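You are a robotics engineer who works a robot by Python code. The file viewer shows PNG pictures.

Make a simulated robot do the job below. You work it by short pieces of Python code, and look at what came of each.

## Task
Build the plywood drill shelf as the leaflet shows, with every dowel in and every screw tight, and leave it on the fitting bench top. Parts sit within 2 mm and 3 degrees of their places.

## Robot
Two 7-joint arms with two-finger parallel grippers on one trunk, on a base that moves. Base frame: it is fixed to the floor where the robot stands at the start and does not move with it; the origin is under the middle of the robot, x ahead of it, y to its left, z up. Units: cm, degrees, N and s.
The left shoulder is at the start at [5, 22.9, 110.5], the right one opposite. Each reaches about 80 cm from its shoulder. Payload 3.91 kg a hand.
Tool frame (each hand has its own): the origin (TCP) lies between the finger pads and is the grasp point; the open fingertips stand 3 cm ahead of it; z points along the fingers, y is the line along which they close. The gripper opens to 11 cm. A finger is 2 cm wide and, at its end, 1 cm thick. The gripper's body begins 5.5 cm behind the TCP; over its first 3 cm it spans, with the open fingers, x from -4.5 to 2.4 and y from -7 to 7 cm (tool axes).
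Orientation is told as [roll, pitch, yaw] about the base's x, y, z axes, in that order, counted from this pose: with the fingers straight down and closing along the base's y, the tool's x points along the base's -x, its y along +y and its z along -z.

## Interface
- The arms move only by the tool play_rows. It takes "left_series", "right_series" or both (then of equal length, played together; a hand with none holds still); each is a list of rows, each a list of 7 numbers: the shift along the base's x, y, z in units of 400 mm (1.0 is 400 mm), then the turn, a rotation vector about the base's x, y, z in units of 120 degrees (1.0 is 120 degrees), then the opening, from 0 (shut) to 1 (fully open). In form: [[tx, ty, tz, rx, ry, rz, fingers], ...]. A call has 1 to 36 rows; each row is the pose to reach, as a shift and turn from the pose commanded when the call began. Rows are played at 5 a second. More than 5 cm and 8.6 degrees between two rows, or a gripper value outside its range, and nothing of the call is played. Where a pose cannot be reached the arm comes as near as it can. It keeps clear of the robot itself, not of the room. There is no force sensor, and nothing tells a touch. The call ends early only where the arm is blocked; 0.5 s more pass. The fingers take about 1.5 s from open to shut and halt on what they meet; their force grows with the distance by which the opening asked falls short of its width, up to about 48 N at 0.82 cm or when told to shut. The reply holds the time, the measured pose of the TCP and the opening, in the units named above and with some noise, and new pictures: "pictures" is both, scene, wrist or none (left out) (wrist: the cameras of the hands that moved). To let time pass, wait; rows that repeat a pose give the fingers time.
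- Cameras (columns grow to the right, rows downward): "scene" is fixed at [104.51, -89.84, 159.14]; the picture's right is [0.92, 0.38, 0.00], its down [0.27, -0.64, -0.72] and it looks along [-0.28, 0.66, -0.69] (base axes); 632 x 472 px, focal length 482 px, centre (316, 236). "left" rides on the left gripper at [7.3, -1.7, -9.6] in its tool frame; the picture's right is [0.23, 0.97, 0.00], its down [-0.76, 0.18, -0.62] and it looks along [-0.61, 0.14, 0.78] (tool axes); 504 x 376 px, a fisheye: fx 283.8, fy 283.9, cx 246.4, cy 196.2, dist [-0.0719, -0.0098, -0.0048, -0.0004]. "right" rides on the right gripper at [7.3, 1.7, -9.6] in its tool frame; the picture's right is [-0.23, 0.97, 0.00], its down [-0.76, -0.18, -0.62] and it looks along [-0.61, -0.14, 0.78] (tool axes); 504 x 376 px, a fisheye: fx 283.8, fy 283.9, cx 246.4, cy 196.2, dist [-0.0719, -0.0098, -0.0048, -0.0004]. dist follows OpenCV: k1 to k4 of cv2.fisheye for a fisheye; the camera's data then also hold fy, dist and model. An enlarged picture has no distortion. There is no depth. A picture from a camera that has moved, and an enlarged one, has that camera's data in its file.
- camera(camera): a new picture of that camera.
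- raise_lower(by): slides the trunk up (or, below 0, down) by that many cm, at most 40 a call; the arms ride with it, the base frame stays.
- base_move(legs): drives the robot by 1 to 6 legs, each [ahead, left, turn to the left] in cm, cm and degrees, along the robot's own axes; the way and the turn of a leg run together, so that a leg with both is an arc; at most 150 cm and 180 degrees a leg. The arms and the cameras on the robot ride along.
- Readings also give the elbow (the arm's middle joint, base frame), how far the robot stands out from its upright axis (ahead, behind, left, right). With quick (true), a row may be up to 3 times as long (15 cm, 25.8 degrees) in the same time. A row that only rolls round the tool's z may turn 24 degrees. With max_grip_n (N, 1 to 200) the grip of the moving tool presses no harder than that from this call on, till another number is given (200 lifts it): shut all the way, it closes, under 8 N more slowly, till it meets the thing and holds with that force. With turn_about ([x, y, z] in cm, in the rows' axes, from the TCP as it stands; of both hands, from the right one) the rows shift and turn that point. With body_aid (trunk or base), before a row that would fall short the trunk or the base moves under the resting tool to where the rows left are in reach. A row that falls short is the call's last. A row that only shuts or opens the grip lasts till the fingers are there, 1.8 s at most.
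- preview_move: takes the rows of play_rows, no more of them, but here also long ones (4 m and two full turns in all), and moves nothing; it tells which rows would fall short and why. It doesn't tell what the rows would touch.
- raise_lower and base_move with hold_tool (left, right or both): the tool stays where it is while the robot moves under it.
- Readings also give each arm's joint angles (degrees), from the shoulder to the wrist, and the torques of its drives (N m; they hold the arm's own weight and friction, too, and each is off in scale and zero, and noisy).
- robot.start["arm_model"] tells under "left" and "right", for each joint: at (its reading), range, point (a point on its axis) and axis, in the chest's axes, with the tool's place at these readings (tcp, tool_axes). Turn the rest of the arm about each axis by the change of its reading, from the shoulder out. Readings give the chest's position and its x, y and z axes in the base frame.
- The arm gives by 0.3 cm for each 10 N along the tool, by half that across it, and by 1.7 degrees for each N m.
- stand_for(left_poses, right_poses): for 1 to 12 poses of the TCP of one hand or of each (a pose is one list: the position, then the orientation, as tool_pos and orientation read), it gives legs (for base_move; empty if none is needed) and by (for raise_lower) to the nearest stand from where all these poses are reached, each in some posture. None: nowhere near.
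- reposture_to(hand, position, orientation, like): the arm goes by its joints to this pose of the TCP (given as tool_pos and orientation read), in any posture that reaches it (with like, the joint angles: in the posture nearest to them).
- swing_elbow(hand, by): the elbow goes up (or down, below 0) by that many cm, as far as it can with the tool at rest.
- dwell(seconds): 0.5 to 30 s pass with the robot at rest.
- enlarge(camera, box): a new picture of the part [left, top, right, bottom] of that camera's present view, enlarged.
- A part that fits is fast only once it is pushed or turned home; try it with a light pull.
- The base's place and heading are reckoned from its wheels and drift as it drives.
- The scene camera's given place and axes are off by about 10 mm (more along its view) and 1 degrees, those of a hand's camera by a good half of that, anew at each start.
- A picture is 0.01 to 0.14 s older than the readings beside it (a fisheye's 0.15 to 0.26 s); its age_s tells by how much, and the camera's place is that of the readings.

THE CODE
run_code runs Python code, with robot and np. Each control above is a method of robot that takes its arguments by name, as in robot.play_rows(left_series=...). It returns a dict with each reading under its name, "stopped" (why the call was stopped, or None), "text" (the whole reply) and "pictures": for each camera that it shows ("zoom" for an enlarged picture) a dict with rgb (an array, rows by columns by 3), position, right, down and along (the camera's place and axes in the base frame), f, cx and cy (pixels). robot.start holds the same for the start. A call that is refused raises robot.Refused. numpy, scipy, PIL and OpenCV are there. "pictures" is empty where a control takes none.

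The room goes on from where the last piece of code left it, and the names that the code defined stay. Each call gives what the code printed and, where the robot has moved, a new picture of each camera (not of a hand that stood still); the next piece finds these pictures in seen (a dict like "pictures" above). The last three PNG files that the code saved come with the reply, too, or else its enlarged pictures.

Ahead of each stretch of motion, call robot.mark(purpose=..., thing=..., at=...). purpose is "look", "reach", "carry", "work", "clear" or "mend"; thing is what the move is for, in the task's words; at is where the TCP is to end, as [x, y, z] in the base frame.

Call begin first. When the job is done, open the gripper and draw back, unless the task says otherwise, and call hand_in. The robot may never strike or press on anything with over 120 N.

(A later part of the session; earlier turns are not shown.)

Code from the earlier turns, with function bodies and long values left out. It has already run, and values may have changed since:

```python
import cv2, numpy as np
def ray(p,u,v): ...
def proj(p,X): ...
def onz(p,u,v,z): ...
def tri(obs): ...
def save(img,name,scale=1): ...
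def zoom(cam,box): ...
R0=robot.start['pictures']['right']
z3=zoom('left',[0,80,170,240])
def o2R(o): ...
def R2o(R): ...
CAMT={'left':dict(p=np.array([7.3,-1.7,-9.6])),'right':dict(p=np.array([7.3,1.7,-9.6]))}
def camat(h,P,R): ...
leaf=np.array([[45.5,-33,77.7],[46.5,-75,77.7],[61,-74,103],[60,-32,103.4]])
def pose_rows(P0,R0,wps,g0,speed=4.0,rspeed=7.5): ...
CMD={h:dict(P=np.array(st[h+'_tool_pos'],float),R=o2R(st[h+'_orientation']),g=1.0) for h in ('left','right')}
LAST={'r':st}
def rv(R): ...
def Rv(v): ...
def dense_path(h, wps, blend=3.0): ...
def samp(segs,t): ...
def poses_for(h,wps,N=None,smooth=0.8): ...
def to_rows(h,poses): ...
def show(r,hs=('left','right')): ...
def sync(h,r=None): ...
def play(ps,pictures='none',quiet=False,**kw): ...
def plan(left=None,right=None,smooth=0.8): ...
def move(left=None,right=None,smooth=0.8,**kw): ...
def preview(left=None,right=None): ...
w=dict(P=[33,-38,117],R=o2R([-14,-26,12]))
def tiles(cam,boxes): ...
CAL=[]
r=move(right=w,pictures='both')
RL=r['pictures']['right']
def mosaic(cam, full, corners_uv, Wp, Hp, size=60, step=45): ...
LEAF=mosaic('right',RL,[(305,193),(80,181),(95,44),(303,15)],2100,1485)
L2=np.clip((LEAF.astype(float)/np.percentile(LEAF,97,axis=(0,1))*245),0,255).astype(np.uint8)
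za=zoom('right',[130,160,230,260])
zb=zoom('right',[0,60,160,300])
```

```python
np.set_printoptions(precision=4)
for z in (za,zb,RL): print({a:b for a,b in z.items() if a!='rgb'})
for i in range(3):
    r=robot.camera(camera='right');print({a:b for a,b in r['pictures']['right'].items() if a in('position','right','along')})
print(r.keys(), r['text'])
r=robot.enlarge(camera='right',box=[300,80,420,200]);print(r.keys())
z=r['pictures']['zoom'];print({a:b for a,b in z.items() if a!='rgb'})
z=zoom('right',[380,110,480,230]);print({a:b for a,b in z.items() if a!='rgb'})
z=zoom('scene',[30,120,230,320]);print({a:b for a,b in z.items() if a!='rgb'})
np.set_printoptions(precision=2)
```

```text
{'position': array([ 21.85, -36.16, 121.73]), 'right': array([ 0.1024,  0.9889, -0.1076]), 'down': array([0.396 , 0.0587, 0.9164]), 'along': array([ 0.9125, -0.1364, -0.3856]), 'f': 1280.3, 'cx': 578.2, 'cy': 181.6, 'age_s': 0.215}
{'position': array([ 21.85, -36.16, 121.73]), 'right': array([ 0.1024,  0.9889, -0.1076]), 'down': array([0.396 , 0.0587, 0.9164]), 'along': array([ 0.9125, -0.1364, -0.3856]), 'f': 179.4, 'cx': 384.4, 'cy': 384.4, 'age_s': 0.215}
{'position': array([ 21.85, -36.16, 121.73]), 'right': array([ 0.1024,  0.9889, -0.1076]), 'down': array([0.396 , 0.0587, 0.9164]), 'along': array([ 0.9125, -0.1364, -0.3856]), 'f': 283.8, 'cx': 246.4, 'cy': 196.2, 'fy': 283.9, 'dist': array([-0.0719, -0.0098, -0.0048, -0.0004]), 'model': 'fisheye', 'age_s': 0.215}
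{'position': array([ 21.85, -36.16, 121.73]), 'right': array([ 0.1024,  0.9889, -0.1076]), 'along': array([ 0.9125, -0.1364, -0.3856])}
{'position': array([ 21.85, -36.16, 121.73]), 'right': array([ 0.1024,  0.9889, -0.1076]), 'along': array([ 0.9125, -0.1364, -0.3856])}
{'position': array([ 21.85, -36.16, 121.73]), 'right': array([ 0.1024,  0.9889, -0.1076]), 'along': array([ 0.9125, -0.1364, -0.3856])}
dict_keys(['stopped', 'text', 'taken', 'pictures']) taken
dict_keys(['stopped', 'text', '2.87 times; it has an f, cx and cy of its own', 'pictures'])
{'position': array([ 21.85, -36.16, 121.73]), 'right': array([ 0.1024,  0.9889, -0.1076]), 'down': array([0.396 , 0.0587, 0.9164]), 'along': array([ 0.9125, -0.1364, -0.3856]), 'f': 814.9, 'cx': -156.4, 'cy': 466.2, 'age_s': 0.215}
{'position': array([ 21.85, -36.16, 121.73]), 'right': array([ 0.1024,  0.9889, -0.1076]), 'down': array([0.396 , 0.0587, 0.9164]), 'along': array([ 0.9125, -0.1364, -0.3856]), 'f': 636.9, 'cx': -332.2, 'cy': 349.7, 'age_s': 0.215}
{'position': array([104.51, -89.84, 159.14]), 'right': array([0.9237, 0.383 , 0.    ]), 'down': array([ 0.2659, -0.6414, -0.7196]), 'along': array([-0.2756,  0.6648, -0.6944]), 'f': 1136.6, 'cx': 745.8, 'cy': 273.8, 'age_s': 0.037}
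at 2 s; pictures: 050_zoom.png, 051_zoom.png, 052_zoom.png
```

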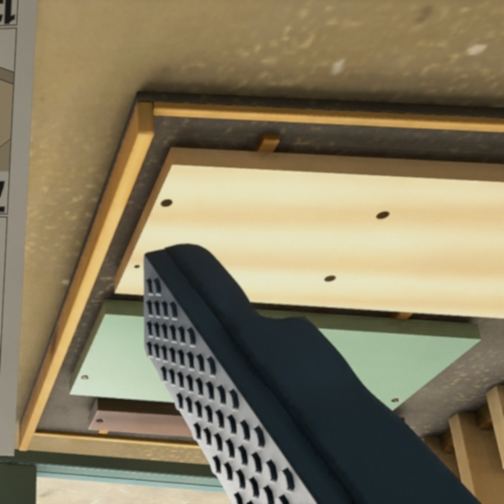

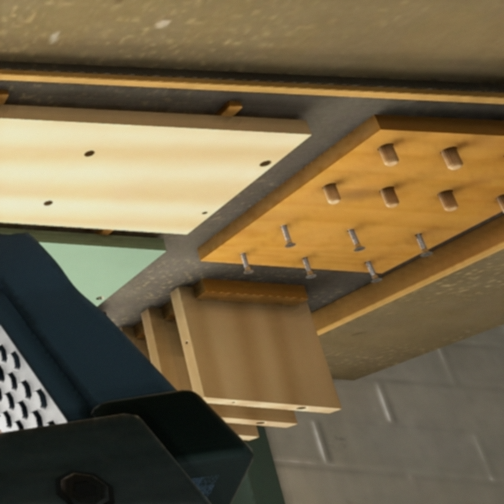

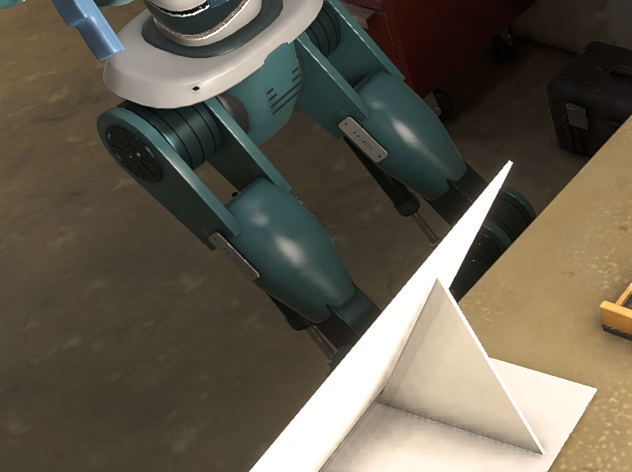

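```python
from PIL import ImageDraw
def snap(cam): return robot.camera(camera=cam)['pictures'][cam]
def zoom_at(cam,full,X,size=None):
    size=size or (104 if cam=='scene' else 80)
    u,v=proj(full,X);H,W=full['rgb'].shape[:2];sx=size;sy=size*(472/632 if cam=='scene' else 1)
    x0=np.clip(u-sx/2,0,W-sx);y0=np.clip(v-sy/2,0,H-sy)
    return zoom(cam,[x0,y0,x0+sx,y0+sy])
def blob(z,u,v,rad=25,dark=True,frac=0.5):
    im=z['rgb'].astype(float).mean(2);H,W=im.shape
    x0,x1,y0,y1=int(max(0,u-rad)),int(min(W,u+rad+1)),int(max(0,v-rad)),int(min(H,v+rad+1))
    c=cv2.GaussianBlur(im[y0:y1,x0:x1],(0,0),0.8)
    if not dark: c=-c
    bg=np.median(c);lo=c.min();m=(c<bg-frac*(bg-lo)).astype(np.uint8)
    n,lab,stt,cen=cv2.connectedComponentsWithStats(m)
    ok=[i for i in range(1,n) if stt[i,4]>=4]
    i=min(ok,key=lambda i:np.hypot(cen[i,0]+x0-u,cen[i,1]+y0-v)-np.sqrt(stt[i,4]))
    pts=np.argwhere(lab==i)[:,::-1].astype(np.int32);hull=cv2.convexHull(pts);mm=np.zeros_like(m);cv2.fillConvexPoly(mm,hull,1)
    cc=np.argwhere(mm)[:,::-1].mean(0)
    return cc[0]+x0,cc[1]+y0,mm.sum()
def sheet(items,name,rad=40,sc=2,cols=7):
    T=[]
    for lab,z,u,v in items:
        im=cv2.warpAffine(z['rgb'],np.float32([[sc,0,sc*(rad-u)],[0,sc,sc*(rad-v)]]),(2*rad*sc,2*rad*sc),flags=cv2.INTER_CUBIC).copy()
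        c=rad*sc
        for a,b in (((c-7,c),(c+7,c)),((c,c-7),(c,c+7))): cv2.line(im,a,b,(255,0,0),1)
        cv2.putText(im,lab,(2,12),0,0.42,(0,0,255),1);T.append(im)
    while len(T)%cols: T.append(np.zeros_like(T[0]))
    save(np.vstack([np.hstack(T[i:i+cols]) for i in range(0,len(T),cols)]),name)
VIEWS={};OBS=[]
def addview(vid,cam,p,stand=0): VIEWS[vid]=dict(cam=cam,pos=np.array(p['position']),R=np.stack([p['right'],p['down'],p['along']],1),stand=stand)
def addobs(vid,pt,z,u,v,sig=0.0006):
    OBS[:]=[o for o in OBS if not(o['v']==vid and o['pt']==pt)]
    OBS.append(dict(v=vid,pt=pt,d=VIEWS[vid]['R'].T@ray(z,u,v)[1],sig=sig))
S1=snap('scene');L1=snap('left');R1=snap('right')
addview('S','scene',S1);addview('L1','left',L1);addview('R1','right',R1);addview('R0','right',R0)
zsA=zoom('scene',[240,160,480,340])
init={'B_dR':(123,233),'B_dMn':(195.5,135),'B_dMf':(262.5,156),'B_sR':(194.5,258),'B_sL':(321.5,69),'B_dL':(257.5,50.5),'T_sR':(381.5,322),'T_sL':(486.5,114.5),'W_R':(497.5,327),'W_L':(579,116)}
items=[];PTS={}
for k,uv in init.items():
    X=onz(S1 if 0 else zsA,*uv,80.5);PTS[k]=X;z=zoom_at('scene',S1,X);u,v=proj(z,X);u,v,a=blob(z,u,v,20);items.append((k,z,u,v));addobs('S',k,z,u,v)
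zR1=zoom('right',[300,80,420,200]);zR2=zoom('right',[380,110,480,230])
for k,(zz,uv) in {'B_dR':(zR1,(166.5,203)),'B_dMn':(zR1,(382.5,215)),'B_dMf':(zR1,(330,278.5)),'B_sR':(zR1,(136.5,266.5)),'T_sR':(zR1,(85,377.5)),'T_sL':(zR1,(395,400)),'B_dL':(zR2,(265.5,163.5)),'B_sL':(zR2,(204,213))}.items():
    X=onz(zz,*uv,80.5);z=zoom_at('right',R1,X,50);u,v=proj(z,X);u,v,a=blob(z,u,v,20 if k[2]=='d' else 12);items.append((k,z,u,v));addobs('R1',k,z,u,v)
for k,uv in {'B_dR':(125.5,226.5),'B_dMn':(299,266),'B_dMf':(313,323),'B_sR':(160,291),'B_sL':(447,351),'T_sR':(218.5,401)}.items():
    X=onz(z3,*uv,80.5);z=zoom_at('left',L1,X,50);u,v=proj(z,X);u,v,a=blob(z,u,v,30 if k[2]=='d' else 18);items.append((k,z,u,v));addobs('L1',k,z,u,v)
sheet(items,'sh.png',cols=8)
save(np.hstack([z['rgb'] for z in CAL[0]['z'][:3]]),'r0.png')
```

```text
at 2 s; pictures: sh.png, r0.png
```

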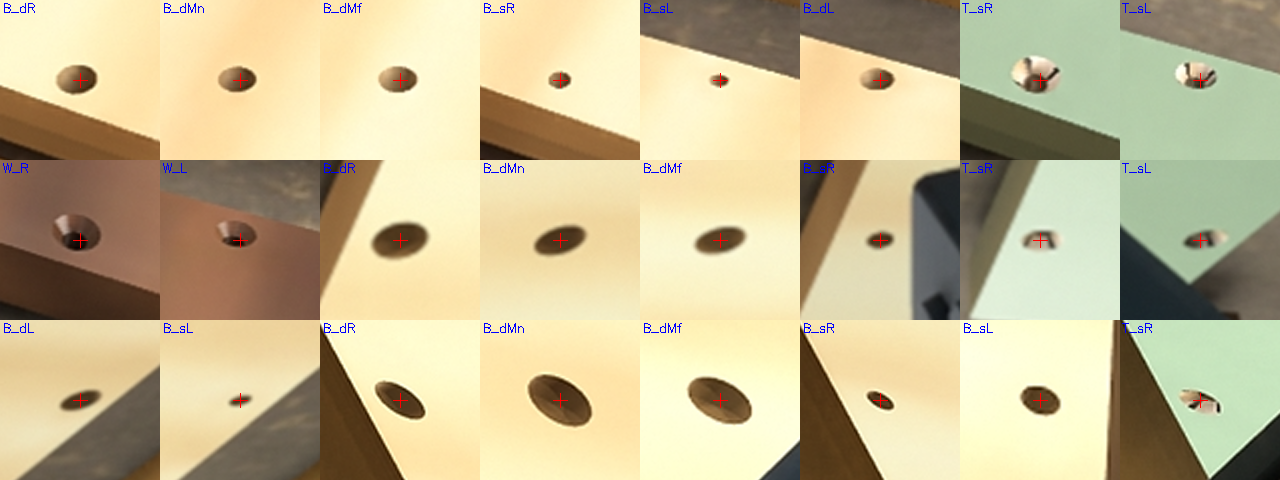

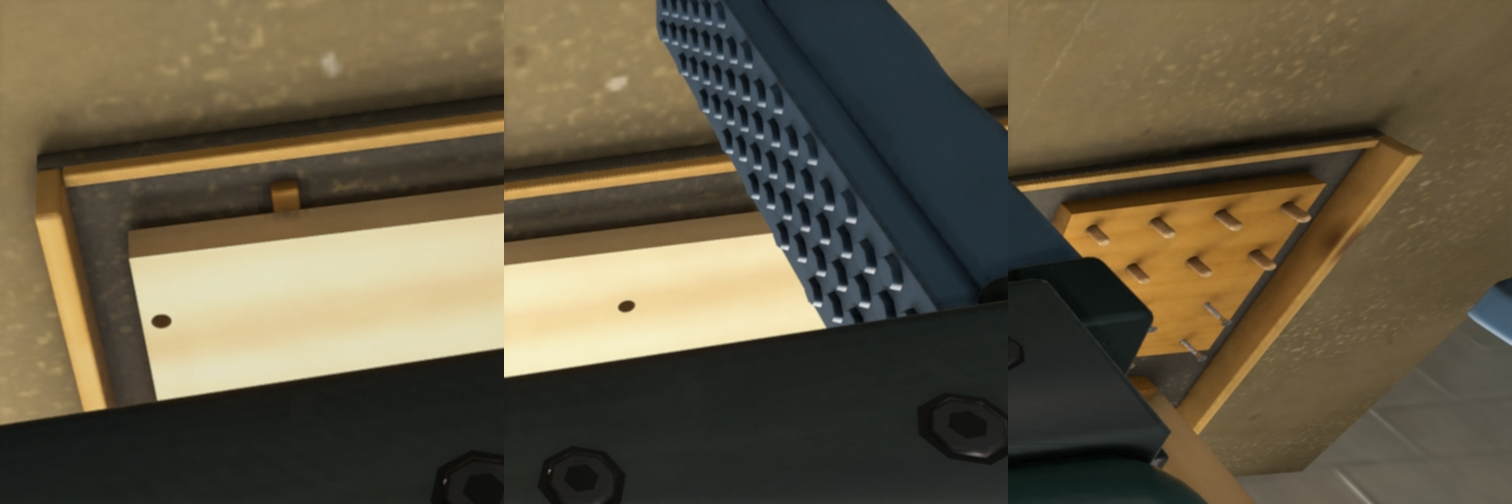

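```python
from scipy.ndimage import map_coordinates
def ellip(z,u,v,rmax=30,rmin=2,iters=2,ret=False):
    im=cv2.GaussianBlur(z['rgb'].astype(np.float32),(0,0),0.7)
    rng=np.random.default_rng(1)
    for it in range(iters):
        an=np.linspace(0,2*np.pi,72,endpoint=False);rr=np.arange(rmin,rmax,0.25)
        xs=u+np.outer(np.cos(an),rr);ys=v+np.outer(np.sin(an),rr)
        pr=np.stack([map_coordinates(im[...,c],[ys,xs],order=1,mode='nearest') for c in range(3)],-1)
        gr=np.linalg.norm(np.gradient(pr,axis=1),axis=-1)
        cand=[]
        for i in range(len(an)):
            gi=gr[i];pk=[j for j in range(1,len(rr)-1) if gi[j]>=gi[j-1] and gi[j]>gi[j+1] and gi[j]>max(1.0,0.25*gi.max())]
            for j in pk: cand.append((xs[i,j],ys[i,j],i,gi[j]))
        C=np.array(cand);best=(-1,None)
        def dist(e,Q):
            (cx,cy),(a,b),t=e;t=np.radians(t);dx=Q[:,0]-cx;dy=Q[:,1]-cy
            x=dx*np.cos(t)+dy*np.sin(t);y=-dx*np.sin(t)+dy*np.cos(t);k=np.sqrt((2*x/a)**2+(2*y/b)**2)+1e-9
            return np.abs(1-1/k)*np.hypot(x,y)
        for _ in range(400):
            base=rng.integers(72);idx=[]
            for s in range(6):
                cc=np.where(C[:,2]==(base+12*s+rng.integers(-4,5))%72)[0]
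                if len(cc): idx.append(rng.choice(cc))
            if len(idx)<5: continue
            try: e=cv2.fitEllipse(C[idx,:2].astype(np.float32))
            except: continue
            if not(2<min(e[1]) and max(e[1])<2.2*rmax): continue
            inl=dist(e,C)<0.7;sc=len(set(C[inl,2]))
            if sc>best[0]: best=(sc,inl)
        e=cv2.fitEllipse(C[best[1],:2].astype(np.float32));inl=dist(e,C)<0.8;e=cv2.fitEllipse(C[inl,:2].astype(np.float32))
        u,v=e[0]
    return (u,v,e,best[0]) if ret else (u,v)
it2=[];vids=['S']*10+['R1']*8+['L1']*6
for (k,z,u,v),vid in zip(items,vids):
    u2,v2,e,n=ellip(z,u-(2 if vid=='S' else 0),v-(2 if vid=='S' and k[0]!='B' else 0),24 if k[2]=='d' or k[0]!='B' else 14,ret=True);it2.append((k+' %d'%n,z,u2,v2));addobs(vid,k,z,u2,v2)
zz=CAL[0]['z'];u,v=ellip(zz[0],161,321,16);addobs('R0','B_dR',zz[0],u,v);it2.append(('r0',zz[0],u,v));u,v=ellip(zz[1],122,306,16);addobs('R0','B_dMn',zz[1],u,v);it2.append(('r0',zz[1],u,v))
sheet(it2,'sh.png',cols=9)
def bigzoom(cam,full,box,scale):
    # stitched pinhole/identical-model enlargement; returns picture dict
    x0,y0,x1,y1=box;W=int((x1-x0)*scale);H=int((y1-y0)*scale)
    if cam=='scene': p=dict(full);p.update(f=full['f']*scale,cx=(full['cx']-x0)*scale,cy=(full['cy']-y0)*scale)
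    else:
        p=dict(full);p.update(f=full['f']*scale,fy=full['fy']*scale,cx=(full['cx']-x0)*scale,cy=(full['cy']-y0)*scale)
    uu,vv=np.meshgrid(np.arange(W),np.arange(H));xd=(uu-p['cx'])/p['f'];yd=(vv-p['cy'])/p.get('fy',p['f'])
    if cam=='scene': D=np.stack([xd,yd,np.ones_like(xd)],-1)
    else:
        td=np.hypot(xd,yd)+1e-9;k=p['dist'];th=td.copy()
        for _ in range(8): th-=(th*(1+k[0]*th**2+k[1]*th**4+k[2]*th**6+k[3]*th**8)-td)/(1+3*k[0]*th**2+5*k[1]*th**4+7*k[2]*th**6+9*k[3]*th**8)
        D=np.stack([xd/td*np.sin(th),yd/td*np.sin(th),np.cos(th)],-1)
    FH,FW=full['rgb'].shape[:2];sx=min((632 if cam=='scene' else 504)/scale,FW);sy=min((472 if cam=='scene' else 504)/scale,FH)
    acc=np.zeros((H,W,3));wt=np.zeros((H,W))
    nx=max(1,int(np.ceil((x1-x0-0.15*sx)/(0.8*sx))));ny=max(1,int(np.ceil((y1-y0-0.15*sy)/(0.8*sy))))
    for cx in x0+(np.arange(nx)+.5)*(x1-x0)/nx:
        for cy in y0+(np.arange(ny)+.5)*(y1-y0)/ny:
            a=np.clip(cx-sx/2,0,FW-sx);b=np.clip(cy-sy/2,0,FH-sy);z=zoom(cam,[a,b,a+sx,b+sy])
            u=(z['cx']+z['f']*D[...,0]/D[...,2]).astype(np.float32);v=(z['cy']+z['f']*D[...,1]/D[...,2]).astype(np.float32);hh,ww=z['rgb'].shape[:2]
            wg=np.clip(np.minimum(np.minimum(u,ww-1-u),np.minimum(v,hh-1-v)),0,None)**4
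            acc+=cv2.remap(z['rgb'],u,v,cv2.INTER_CUBIC)*wg[...,None];wt+=wg
    p['rgb']=(acc/np.maximum(wt,1e-9)[...,None]).astype(np.uint8);return p
SB=bigzoom('scene',S1,[245,105,525,335],5);save(SB['rgb'],'sb.png')
RB=bigzoom('right',R1,[295,70,480,230],6);save(RB['rgb'],'rb.png')
```

```text
at 2 s; pictures: sh.png, sb.png, rb.png
```

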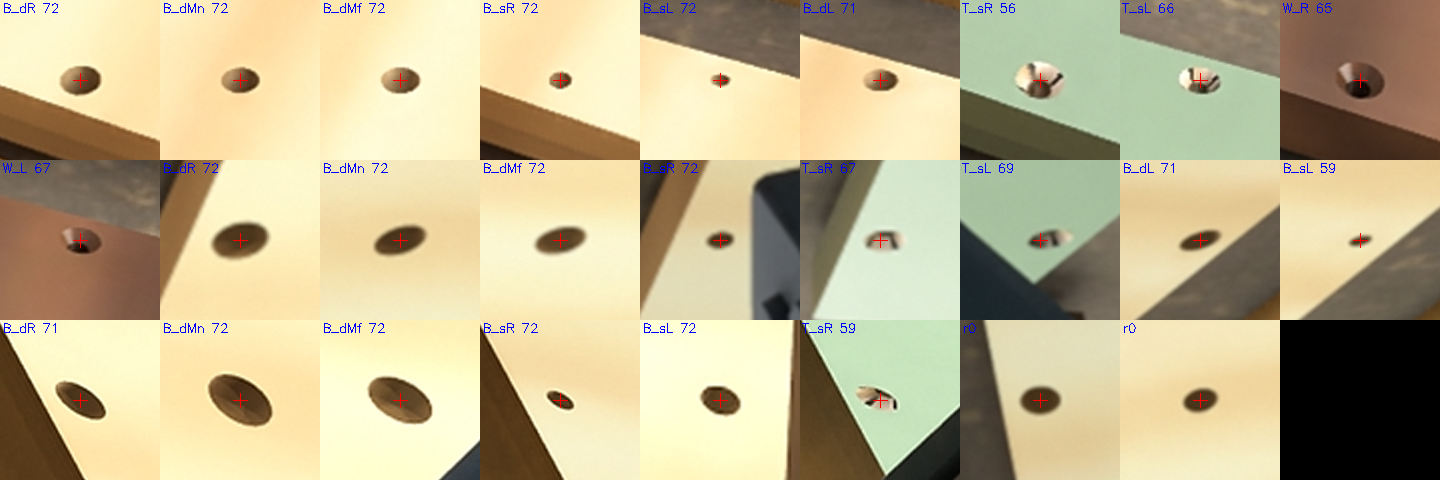

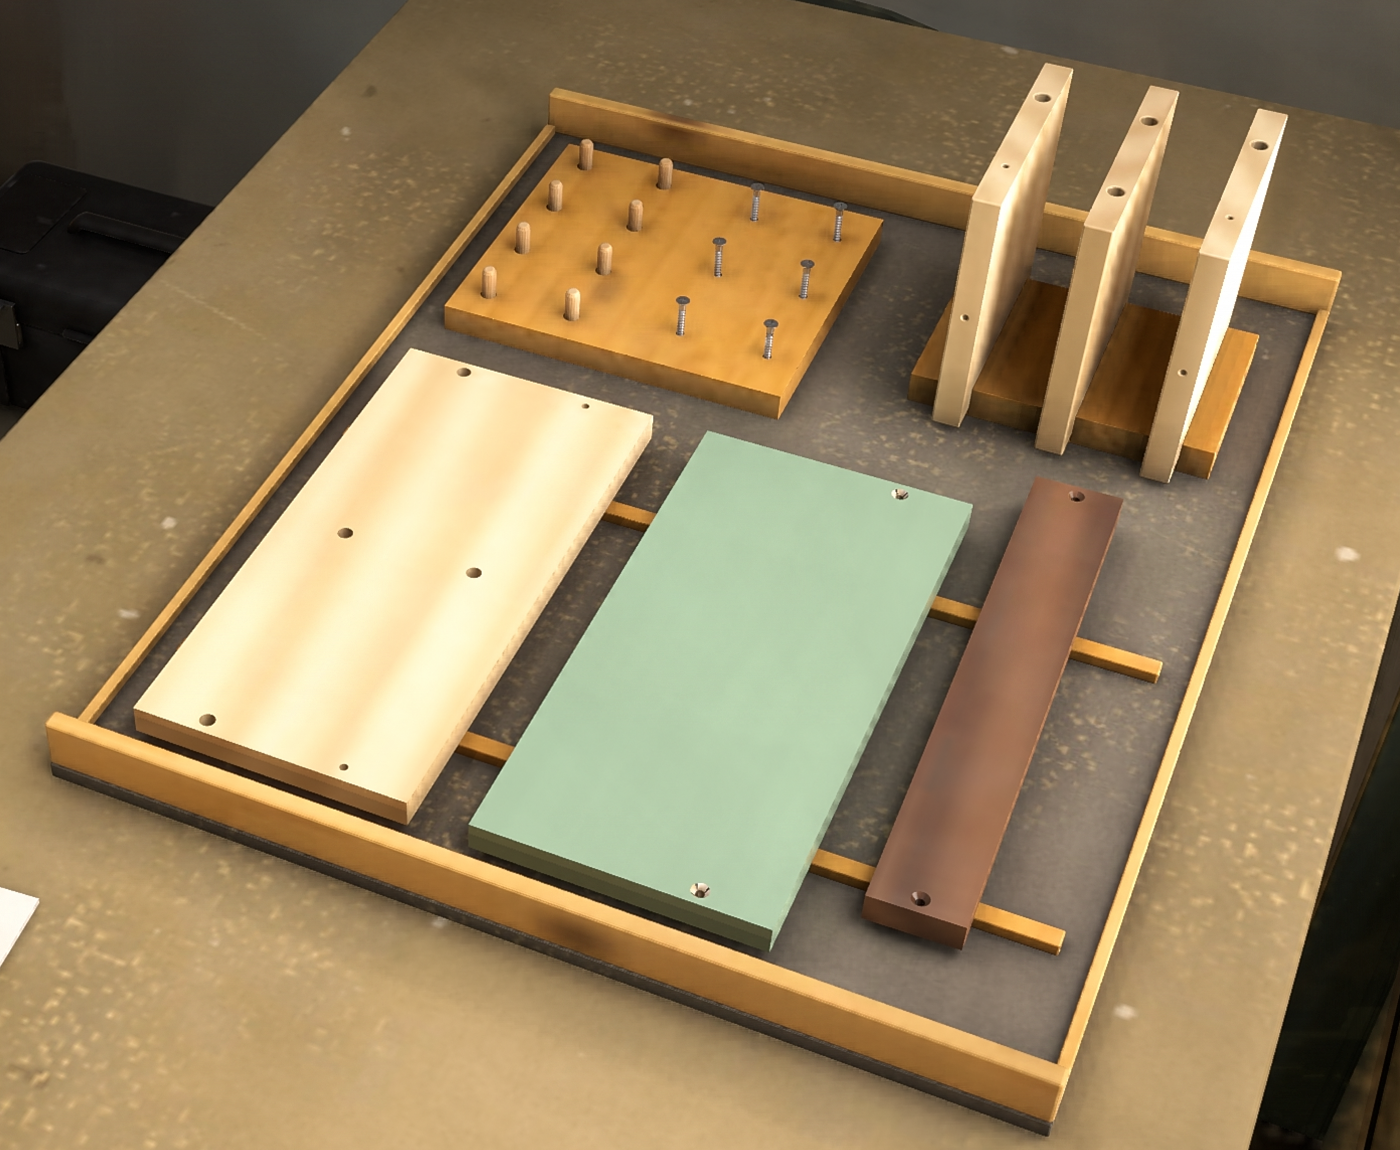

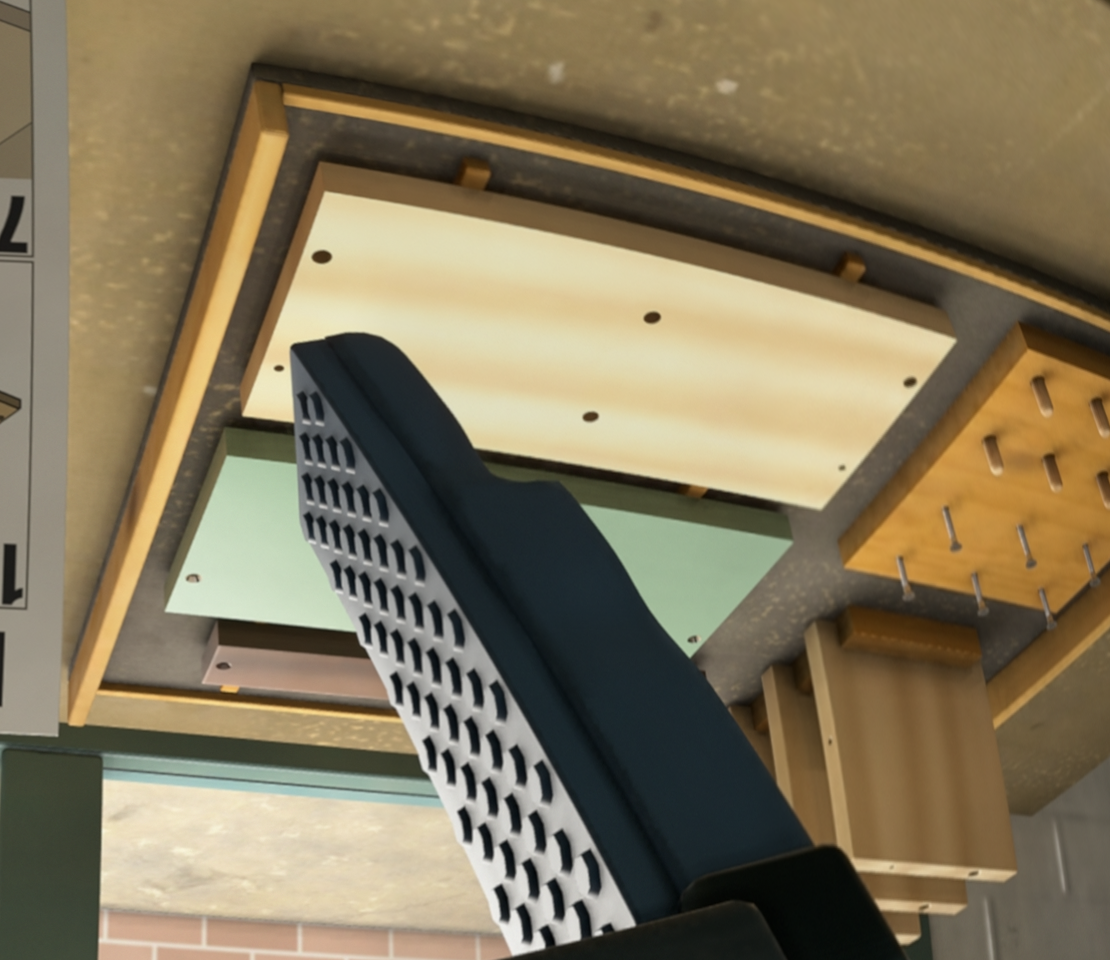

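```python
LB=bigzoom('left',L1,[0,85,345,255],4.5);save(LB['rgb'],'lb.png')
SG=bigzoom('scene',S1,[0,0,330,160],4.5);save(SG['rgb'],'sg.png')
SL=bigzoom('scene',S1,[10,175,370,472],3.5);save(SL['rgb'],'sl.png')
```

```text
at 2 s; pictures: lb.png, sg.png, sl.png
```

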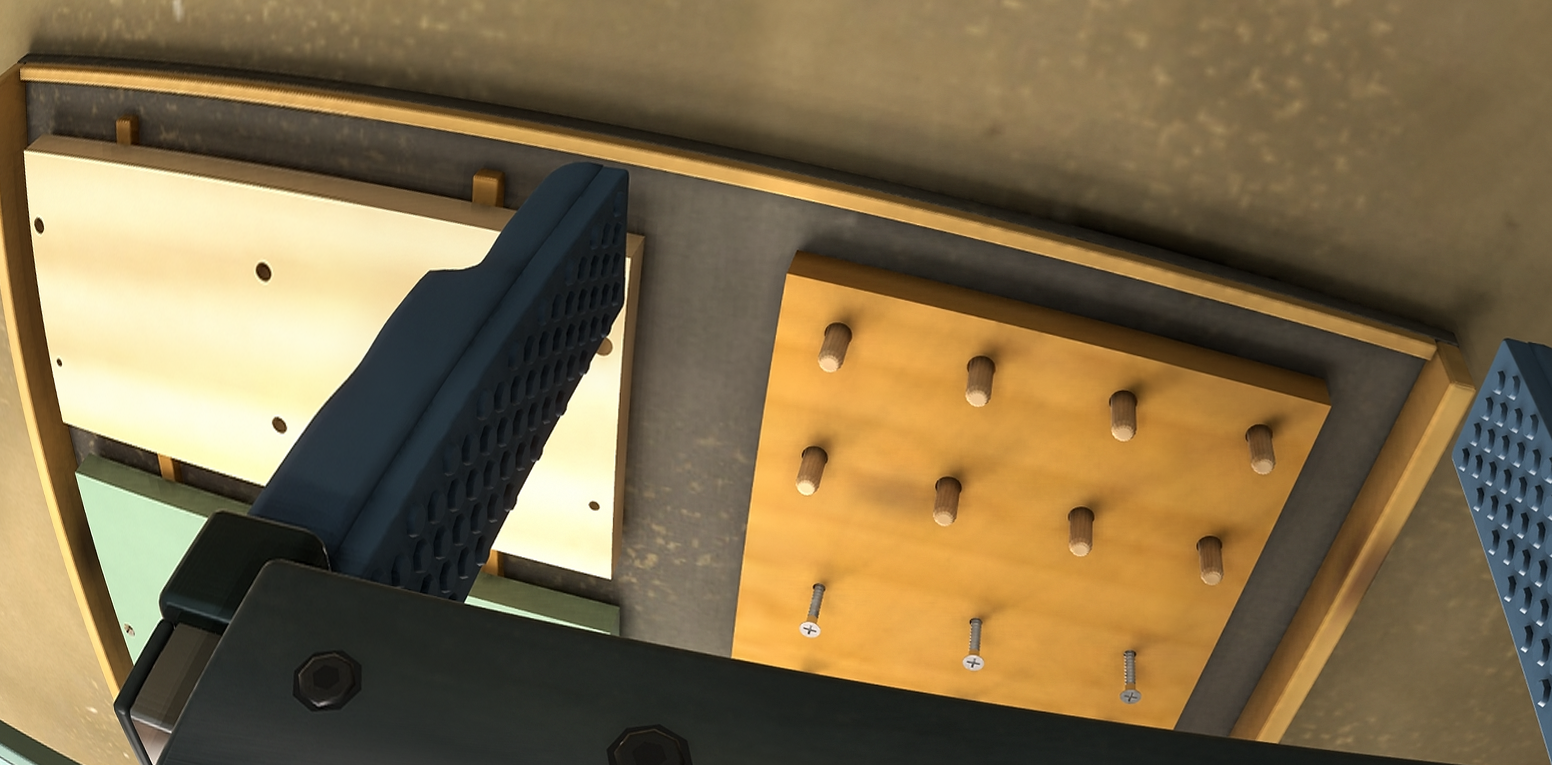

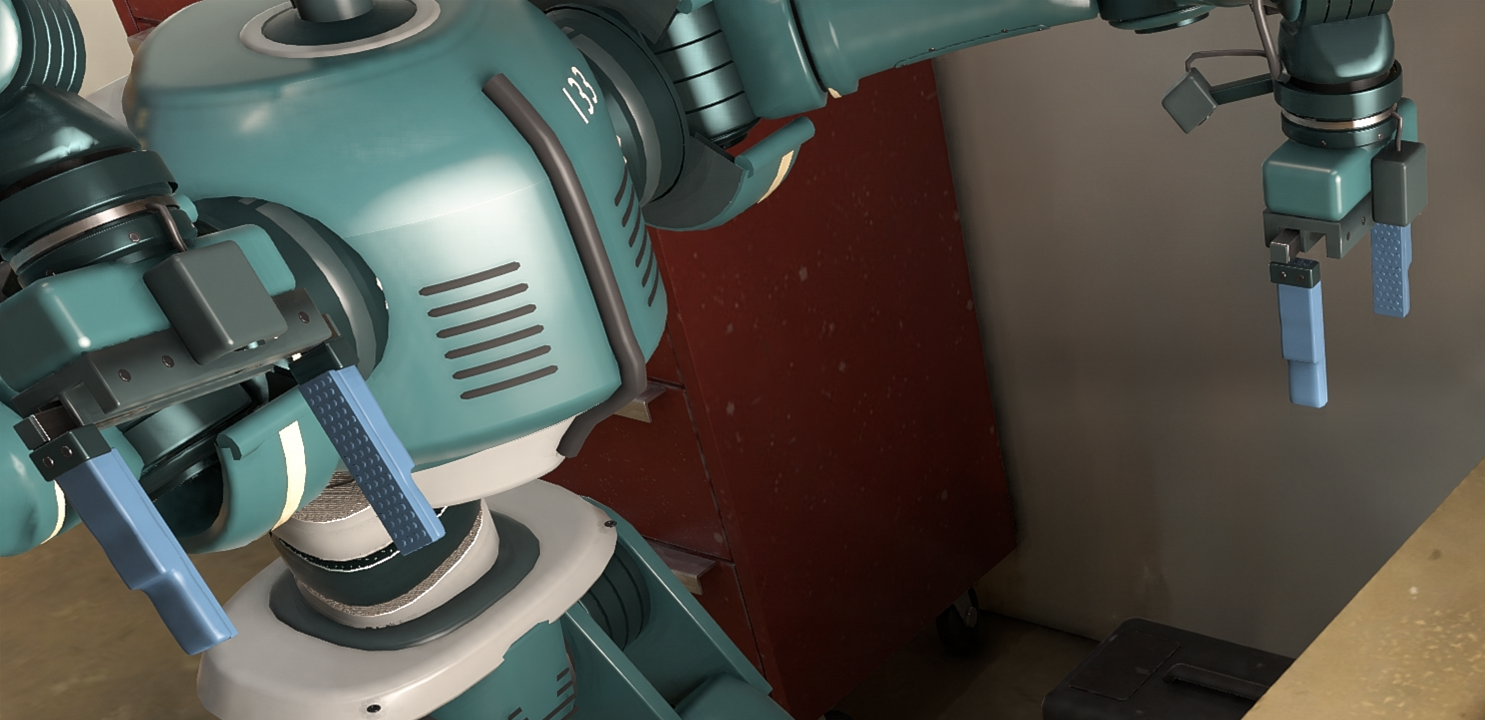

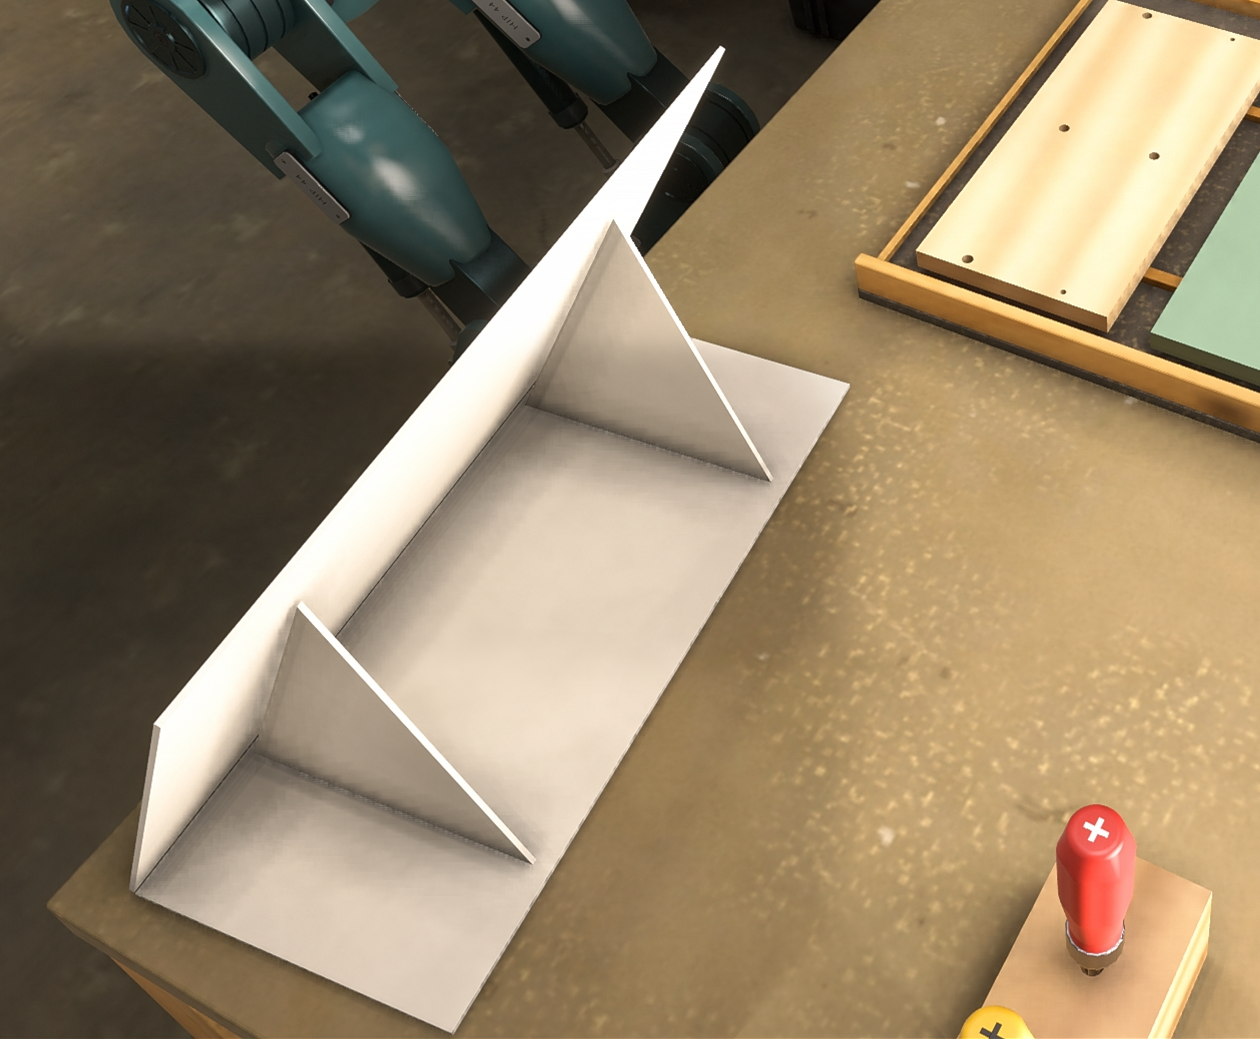

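```python
from scipy.optimize import least_squares
sbp=dict(BcNR=(134,708),BcFR=(406,802),BcFL=(653,416),BcNL=(410,349),BlNR=(135,729),TcNR=(469,825),TcFR=(772,929),TcFL=(972,505),TcNL=(708,432),WcNR=(864,896),WcFR=(966,928),WcFL=(1124,499),WcNL=(1039,478),
 HcNR=(445,305),HcFR=(780,397),HcFL=(883,219),HcNL=(570,143),D0=(489,269),D1=(523,225),D2=(556,183),D3=(587,142),D4=(572,291),D5=(604,246),D6=(636,202),D7=(666,161),S0=(683,300),S1=(719,241),S2=(757,187),S3=(771,323),S4=(807,264),S5=(840,206),
 P1d=(1043,98),P1s=(1005,166),P1b=(964,317),P2d=(1150,121),sp1=(169,522),sp2=(128,613),trNRb=(53,774))
rbp=dict(BcNR=(325,191),BcNL=(957,340),BcFL=(823,509),BcFR=(242,416),BlNR=(321,163),TcNR=(227,455),TcFR=(166,611),TcNL=(793,541),W_R=(224,666),WcNR=(218,645),WcFR=(202,683),HcNR=(1029,347),HcFR=(845,569),P1d=(974,874),P1s=(891,866),P1b=(830,742),P2d=(923,908),sp1=(727,87),sp2=(556,72),trNRb=(253,63))
lbp=dict(BcNR=(25,151),BcFL=(611,578),HcNR=(787,274),HcNL=(1331,406),D0=(829,363),D1=(978,396),D2=(1123,431),D3=(1263,464),D4=(806,486),D5=(945,516),D6=(1080,547),D7=(1211,575),S0=(810,629),S1=(973,662),S2=(1130,696),TcNR=(76,473))
for vid,pic,dd in (('S',SB,sbp),('R1',RB,rbp),('L1',LB,lbp)):
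    for k,uv in dd.items(): addobs(vid,k,pic,*uv,sig=0.0006 if vid=='S' else 0.0012)
OBS[:]=[o for o in OBS if not(o['pt'].startswith('T_s') and o['v']!='S')]
for k,uv in dict(BcNR=(130,257),BlNR=(128,231),trNRb=(38,156)).items(): addobs('R0',k,zz[0],*uv,sig=0.0012)
for k,uv in dict(HcNR=(57,233),HcNL=(318,184)).items(): addobs('R0',k,zz[2],*uv,sig=0.0025)
def tool_of(vid):
    V=VIEWS[vid];h=V['cam'];R=V['R']@CAMT[h]['R'].T;return V['pos']-R@CAMT[h]['p'],R
# nominal mounts as documented
for h,s in (('left',-1),('right',1)):
    CAMT[h]['p']=np.array([7.3,1.7*s,-9.6])
FING=[('L1','L1',LB,(628,169),(1,-5.5,3)),('L1','L1',LB,(1504,339),(1,5.5,3)),('L1','L1',LB,(1452,452),(-1,5.5,3)),('L1','L1',LB,(624,305),(-1,-5.5,3)),('R1','R1',RB,(292,346),(1,5.5,3)),('R1','R1',RB,(301,530),(-1,5.5,3)),
 ('S','L1',SG,(1375,313),(1,5.5,3)),('S','L1',SG,(1404,318),(-1,5.5,3)),('S','R1',SG,(404,555),(1,5.5,3)),('S','R1',SG,(439,539),(-1,5.5,3))]
FOBS=[dict(v=v,tv=tv,d=VIEWS[v]['R'].T@ray(p,*uv)[1],X=np.array(X,float)) for v,tv,p,uv,X in FING]
PLANES={'board':lambda k:k[:2] in('B_','Bc','T_','Tc','W_','Wc'),'hold':lambda k:k[:2]=='Hc','dow':lambda k:k[0]=='D','scr':lambda k:k[0]=='S' and k[1].isdigit(),'bench':lambda k:k in('sp1','sp2','trNRb')}
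CALIB={c:np.zeros(6) for c in('scene','left','right')};VD={};ZP={'board':80.5,'hold':80,'dow':82,'scr':82,'bench':77.7}
def truecam(V,cal,vd=None):
    pos=V['pos']+V['R']@cal[:3];R=V['R']@Rv(cal[3:])
    if vd is not None: pos=pos+vd[:3];R=Rv(vd[3:])@R
    return pos,R
def BA(verbose=True):
    names=sorted({o['pt'] for o in OBS});vids=[v for v in VIEWS if v!='S'];pl=list(PLANES)
    for k in names:
        if k not in PTS:
            o=[o for o in OBS if o['pt']==k][0];V=VIEWS[o['v']];d=V['R']@o['d'];PTS[k]=V['pos']+d*(81-V['pos'][2])/d[2]
    x0=np.r_[np.concatenate([CALIB[c] for c in CALIB]),np.concatenate([VD.get(v,np.zeros(6)) for v in vids]),[ZP[p] for p in pl],np.concatenate([PTS[k] for k in names])]
    def un(x):
        cal={c:x[6*i:6*i+6] for i,c in enumerate(CALIB)};n=18;vd={v:x[n+6*i:n+6*i+6] for i,v in enumerate(vids)};n+=6*len(vids)
        zp=dict(zip(pl,x[n:n+len(pl)]));n+=len(pl);return cal,vd,zp,dict(zip(names,x[n:].reshape(-1,3)))
    def f(x):
        cal,vd,zp,P=un(x);C={v:truecam(V,cal[V['cam']],vd.get(v)) for v,V in VIEWS.items()};r=[]
        for o in OBS:
            pos,R=C[o['v']];d=R.T@(P[o['pt']]-pos);r.append((d/np.linalg.norm(d)-o['d'])/o['sig'])
        for o in FOBS:
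            Pt,Rt=tool_of(o['tv']);X=Pt+Rt@o['X']
            pos,R=C[o['v']] if o['v']=='S' else truecam(VIEWS[o['v']],cal[VIEWS[o['v']]['cam']]);d=R.T@(X-pos);n=np.linalg.norm(d);r.append((d/n-o['d'])*n/(0.12 if o['v']=='S' else 0.06))
        for p in pl: r.append([(P[k][2]-zp[p])/0.02 for k in names if PLANES[p](k)])
        r+= [cal['scene']/np.array([1,1,1.5,1,1,1]),cal['left']/0.5,cal['right']/0.5]+[vd[v]/np.array([.07,.07,.07,.06,.06,.06]) for v in vids]
        return np.concatenate(r)
    s=least_squares(f,x0,loss='soft_l1',f_scale=2.0);cal,vd,zp,P=un(s.x);CALIB.update(cal);VD.update(vd);ZP.update(zp);PTS.update(P)
    if verbose:
        cov=np.linalg.pinv(s.jac.T@s.jac);sd=np.sqrt(np.diag(cov))
        for i,c in enumerate(cal): print(c,cal[c],'sd',sd[6*i:6*i+6])
        print(zp,'cost',s.cost,len(s.fun));print({v:np.round(vd[v],2).tolist() for v in vd})
        rr=np.linalg.norm(s.fun[:3*(len(OBS)+len(FOBS))].reshape(-1,3),axis=1)
        print([(o['v'],o['pt'],round(e,1)) for o,e in zip(OBS,rr) if e>2.5]);print(rr[len(OBS):])
BA()
for k in sorted(PTS): print(k,PTS[k],end='; ')
```

```text
scene [ 0.54 -0.35 -1.73 -0.42 -1.3   0.93] sd [0.53 0.28 0.31 0.12 0.21 0.12]
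left [ 0.58  0.28 -0.78 -0.18 -0.07  0.34] sd [0.06 0.07 0.08 0.19 0.18 0.14]
right [-0.11  0.15 -1.07  0.51 -0.02 -0.09] sd [0.06 0.08 0.15 0.14 0.13 0.12]
{'board': np.float64(80.7955726288874), 'hold': np.float64(80.23431594487039), 'dow': np.float64(81.88450380261023), 'scr': np.float64(82.41370114645318), 'bench': np.float64(77.75763533337035)} cost 41.00236335849295 415
{'L1': [-0.04, 0.01, 0.03, 0.0, 0.0, -0.0], 'R1': [-0.04, 0.08, -0.08, 0.03, 0.08, 0.03], 'R0': [0.07, -0.07, 0.07, -0.05, -0.06, -0.02]}
[('R0', 'HcNR', np.float64(9.8))]
[0.61 0.99 1.41 0.6  0.39 0.05 0.63 0.24 0.95 0.33]
B_dL [68.8   5.88 80.8 ]; B_dMf [74.96 -8.84 80.8 ]; B_dMn [67.94 -8.37 80.8 ]; B_dR [ 67.05 -22.69  80.8 ]; B_sL [75.85  5.44 80.8 ]; B_sR [ 74.07 -23.15  80.8 ]; BcFL [79.36  5.99 80.79]; BcFR [ 77.54 -24.1   80.8 ]; BcNL [65.34  6.83 80.8 ]; BcNR [ 63.51 -23.17  80.79]; BlNR [ 63.46 -23.2   79.37]; D0 [67.31 13.79 81.89]; D1 [67.58 18.51 81.88]; D2 [67.91 23.16 81.88]; D3 [68.19 27.83 81.88]; D4 [72.29 13.47 81.89]; D5 [72.54 18.19 81.88]; D6 [72.88 22.84 81.89]; D7 [73.17 27.49 81.88]; HcFL [86.08 28.62 80.23]; HcFR [85.   10.64 80.23]; HcNL [66.53 29.86 80.24]; HcNR [65.41 11.91 80.23]; P1b [93.42 13.09 85.9 ]; P1d [94.14 23.64 92.81]; P1s [93.65 16.58 92.82]; P2d [99.66 23.19 92.86]; S0 [78.38 14.11 82.41]; S1 [78.62 20.11 82.41]; S2 [79.11 26.03 82.41]; S3 [83.4  13.77 82.41]; S4 [83.77 19.69 82.41]; S5 [84.02 25.81 82.41]; T_sL [92.89  4.38 80.8 ]; T_sR [ 91.14 -24.17  80.8 ]; TcFL [96.43  4.82 80.8 ]; TcFR [ 94.59 -25.13  80.8 ]; TcNL [82.45  5.72 80.79]; TcNR [ 80.6  -24.29  80.79]; W_L [101.09   7.36  80.8 ]; W_R [ 99.98 -21.21  80.8 ]; WcFL [103.36   7.97  80.8 ]; WcFR [102.13 -22.09  80.8 ]; WcNL [99.11  8.08 80.8 ]; WcNR [ 97.73 -21.94  80.8 ]; sp1 [57.55 -7.75 77.76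]; sp2 [ 58.65 -14.75  77.76]; trNRb [ 60.35 -25.97  77.76];
at 2 s; pictures: none, as the robot has not moved
```

```python
OBS[:]=[o for o in OBS if not(o['v']=='R0' and o['pt']=='HcNR')];BA(False)
def fix(p,cam):
    q=dict(p);V=dict(pos=np.array(p['position']),R=np.stack([p['right'],p['down'],p['along']],1));pos,R=truecam(V,CALIB[cam])
    q.update(position=pos,right=R[:,0],down=R[:,1],along=R[:,2]);return q
def zat(p,u,v,xy):
    o,d=ray(p,u,v);t=(np.array(xy[:2])-o[:2])@d[:2]/(d[:2]@d[:2]);return o+t*d
sb=fix(SB,'scene');sl=fix(SL,'scene');s1=fix(S1,'scene');r1=fix(R1,'right');lb=fix(LB,'left');rb=fix(RB,'right')
for nm,c,b in (('P1',[(974,199),(999,205),(1073,68),(1047,63),(1043,98),(1005,166)],[(934,420),(960,427)]),('P2',[(1084,227),(1111,232),(1178,91),(1151,86),(1150,121),(1116,191)],[(1035,447),(1061,454)]),('P3',[(1200,253),(1228,259),(1287,114),(1260,109),(1260,145),(1230,217)],[(1141,475),(1168,482)])):
    Q=np.array([onz(sb,*uv,92.83) for uv in c]);print(nm,Q[:,:2].tolist() and Q[:,:2].round(2).tolist(),[zat(sb,*b[i],Q[i]) for i in (0,1)])
print('side holes',zat(sb,964,317,(93.42,13.09)))
print('board low',zat(sb,406,824,PTS['BcFR']),zat(sb,770,951,PTS['TcFR']),zat(sb,962,949,PTS['WcFR']),zat(sb,779,419,PTS['HcFR']))
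tb=[onz(sb,53,774,77.76),onz(sb,1049,1135,77.76)];print('tray',tb,zat(sb,47,720,tb[0]),zat(sb,1060,1076,tb[1]),onz(sb,550,93,81.2),onz(sb,1339,277,81.2))
print('front lip',tri([(sb,78,716),(rb,283,105)]),tri([(sb,550,125),(lb,1428,359)]))
print('rack',[onz(sb,*uv,80.8) for uv in [(910,374),(1211,449),(1259,336)]],zat(sb,1210,478,onz(sb,1211,449,80.8)))
print('battens',[onz(sb,*uv,79.3) for uv in [(1063,940),(1161,670)]],onz(rb,487,177,79.3),onz(rb,466,175,79.3))
print('bench',[onz(s1,*uv,77.76) for uv in [(337,94),(545,138),(464,470)]],onz(sl,48,906,77.76))
print('leaf base',[onz(sl,*uv,77.9) for uv in [(850,384),(454,1032),(133,890)]])
print('leaf top',tri([(sl,722,47),(r1,305,193)]),tri([(sl,156,724),(r1,80,181)]))
zaf=fix(za,'right')
print('red',tri([(sl,1096,829),(zaf,503-198,503-241)]),'yellow',tri([(sl,992,1030),(zaf,503-334,503-253)]))
print('dowel base',tri([(sb,490,293),(lb,838,334)]),'screw base',tri([(sb,681,333),(lb,819,588)]))
```

```text
P1 [[92.82, 13.22], [94.07, 13.13], [95.0, 27.09], [93.63, 27.13], [94.12, 23.62], [93.62, 16.65]] [array([92.81, 13.22, 78.92]), array([94.22, 13.15, 78.9 ])]
P2 [[98.28, 12.7], [99.56, 12.73], [100.48, 26.69], [99.1, 26.7], [99.62, 23.3], [99.16, 16.33]] [array([98.25, 12.7 , 79.06]), array([99.61, 12.73, 78.96])]
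P3 [[103.8, 12.45], [105.1, 12.42], [105.99, 26.37], [104.65, 26.38], [105.12, 22.96], [104.67, 16.0]] [array([103.77,  12.45,  79.  ]), array([105.15,  12.42,  78.97])]
side holes [93.39 13.09 85.92]
board low [ 77.5  -24.08  79.4 ] [ 94.61 -25.09  79.37] [102.14 -22.06  79.43] [85.06 10.66 78.69]
tray [array([ 60.32, -25.9 ,  77.76]), array([107.44, -28.81,  77.76])] [ 60.43 -25.82  81.38] [107.19 -28.8   81.66] [63.95 33.4  81.2 ] [110.96  30.48  81.2 ]
front lip (array([ 60.89, -24.68,  80.04]), [0.5894900536404714, 0.5894900536404615]) (array([64.36, 32.6 , 79.55]), [0.08977582368000993, 0.08977582368001112])
rack [array([91.03, 14.2 , 80.8 ]), array([106.75,  13.51,  80.8 ]), array([107.67,  24.07,  80.8 ])] [107.09  13.51  78.97]
battens [array([105.99, -19.89,  79.3 ]), array([107.11,  -1.93,  79.3 ])] [ 63.43 -16.78  79.3 ] [ 63.49 -17.62  79.3 ]
bench [array([49.75, 54.95, 77.76]), array([118.81,  50.93,  77.76]), array([114.1 , -54.91,  77.76])] [ 41.74 -77.93  77.76]
leaf base [array([ 63.39, -32.97,  77.9 ]), array([ 64.73, -75.13,  77.9 ]), array([ 45.24, -75.7 ,  77.9 ])]
leaf top (array([ 59.4 , -33.24, 104.49]), [0.055527275607808166, 0.05552727560779913]) (array([ 60.14, -75.4 , 104.12]), [0.23085612460416496, 0.23085612460416607])
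red (array([ 92.94, -63.15,  97.6 ]), [0.10027923902632724, 0.10027923902631936]) yellow (array([ 92.28, -71.59,  97.69]), [0.20670920847609567, 0.2067092084761129])
dowel base (array([67.33, 13.79, 80.28]), [0.029024815971737578, 0.02902481597173689]) screw base (array([78.42, 14.07, 80.24]), [0.009783811106962704, 0.009783811106973976])
at 2 s; pictures: none, as the robot has not moved
```

```python
def sf(**kw):
    r=robot.stand_for(**kw);print(kw,'->',r['legs'],r['by'])
for x in (70,75,80,85,90,94,99.4,105):
    sf(left_poses=[[x,20,91,0,0,86.5]])
for x in (94,99.4,105):
    sf(left_poses=[[x,20,91,0,0,-93.5]]);sf(right_poses=[[x,20,91,0,0,86.5]])
sf(right_poses=[[93,-63,94,0,0,0]]);sf(left_poses=[[93,-63,94,0,0,0]])
sf(right_poses=[[80,-23,85,0,0,0]],left_poses=[[80,23,85,0,0,0]])
sf(right_poses=[[85,-23,85,0,0,0]],left_poses=[[85,23,85,0,0,0]])
sf(right_poses=[[90,-23,85,0,0,0]],left_poses=[[90,23,85,0,0,0]])
sf(right_poses=[[95,-23,85,0,0,0]],left_poses=[[95,23,85,0,0,0]])
print(LAST['r']['text'])
```

```text
{'left_poses': [[70, 20, 91, 0, 0, 86.5]]} -> [[15.0, 0.0, 0.0], [0.0, 0.0, -15.0]] 0.0
{'left_poses': [[75, 20, 91, 0, 0, 86.5]]} -> [[15.0, 0.0, 0.0], [0.0, 0.0, -15.0]] 0.0
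{'left_poses': [[80, 20, 91, 0, 0, 86.5]]} -> [[15.0, 0.0, 0.0], [0.0, 0.0, -30.0]] 0.0
{'left_poses': [[85, 20, 91, 0, 0, 86.5]]} -> [[15.0, 7.5, 0.0], [0.0, 0.0, -60.0]] 0.0
{'left_poses': [[90, 20, 91, 0, 0, 86.5]]} -> [[15.0, 7.5, 0.0], [0.0, 0.0, -60.0]] 0.0
{'left_poses': [[94, 20, 91, 0, 0, 86.5]]} -> [[15.0, 7.5, 0.0], [0.0, 0.0, -60.0]] 0.0
{'left_poses': [[99.4, 20, 91, 0, 0, 86.5]]} -> None None
{'left_poses': [[105, 20, 91, 0, 0, 86.5]]} -> None None
{'left_poses': [[94, 20, 91, 0, 0, -93.5]]} -> [[15.0, 7.5, 0.0], [0.0, 0.0, -60.0]] 0.0
{'right_poses': [[94, 20, 91, 0, 0, 86.5]]} -> [[15.0, 22.5, 0.0], [0.0, 0.0, 60.0]] 0.0
{'left_poses': [[99.4, 20, 91, 0, 0, -93.5]]} -> None None
{'right_poses': [[99.4, 20, 91, 0, 0, 86.5]]} -> None None
{'left_poses': [[105, 20, 91, 0, 0, -93.5]]} -> None None
{'right_poses': [[105, 20, 91, 0, 0, 86.5]]} -> None None
{'right_poses': [[93, -63, 94, 0, 0, 0]]} -> [[52.5, -112.5, 0.0], [0.0, 0.0, 90.0]] 0.0
{'left_poses': [[93, -63, 94, 0, 0, 0]]} -> [[52.5, -112.5, 0.0]] 0.0
{'right_poses': [[80, -23, 85, 0, 0, 0]], 'left_poses': [[80, 23, 85, 0, 0, 0]]} -> None None
{'right_poses': [[85, -23, 85, 0, 0, 0]], 'left_poses': [[85, 23, 85, 0, 0, 0]]} -> None None
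{'right_poses': [[90, -23, 85, 0, 0, 0]], 'left_poses': [[90, 23, 85, 0, 0, 0]]} -> None None
{'right_poses': [[95, -23, 85, 0, 0, 0]], 'left_poses': [[95, 23, 85, 0, 0, 0]]} -> None None
time: 1.9
left_tool_pos: [53.19, 18.62, 104.0]
left_orientation: [0.0, -0.1, 0.0]
left_width: 11.0
left_joint angles: [99.7, 33.2, -82.6, 78.1, -84.5, 104.1, -133.8]
left_joint torques: [13.47, 0.2, 5.98, -1.12, 0.09, 0.03, 0.03]
left_elbow: [31.68, 38.25, 115.31]
right_tool_pos: [32.88, -37.92, 116.91]
right_orientation: [-13.6, -26.0, 12.0]
right_width: 11.0
right_joint angles: [119.4, 82.3, -67.7, 124.0, -82.6, 115.0, -149.2]
right_joint torques: [5.96, -4.38, 3.64, -3.19, -0.33, -0.25, -0.03]
right_elbow: [9.92, -53.38, 114.05]
right joints allow a turn about the tool's z of: [320.0, -20.0]
trunk travel left (down, up): [-32.5, 17.8]
robot x, y, heading: [0.07, 0.07, -0.2]
stands out: [58.0, 29.5, 44.9, 59.8]
chest position: [-0.08, -0.0, 110.65]
chest axes: [[1.0, 0.0, 0.0], [0.0, 1.0, 0.0], [0.0, 0.0, 1.0]]
at 2 s; pictures: scene
```

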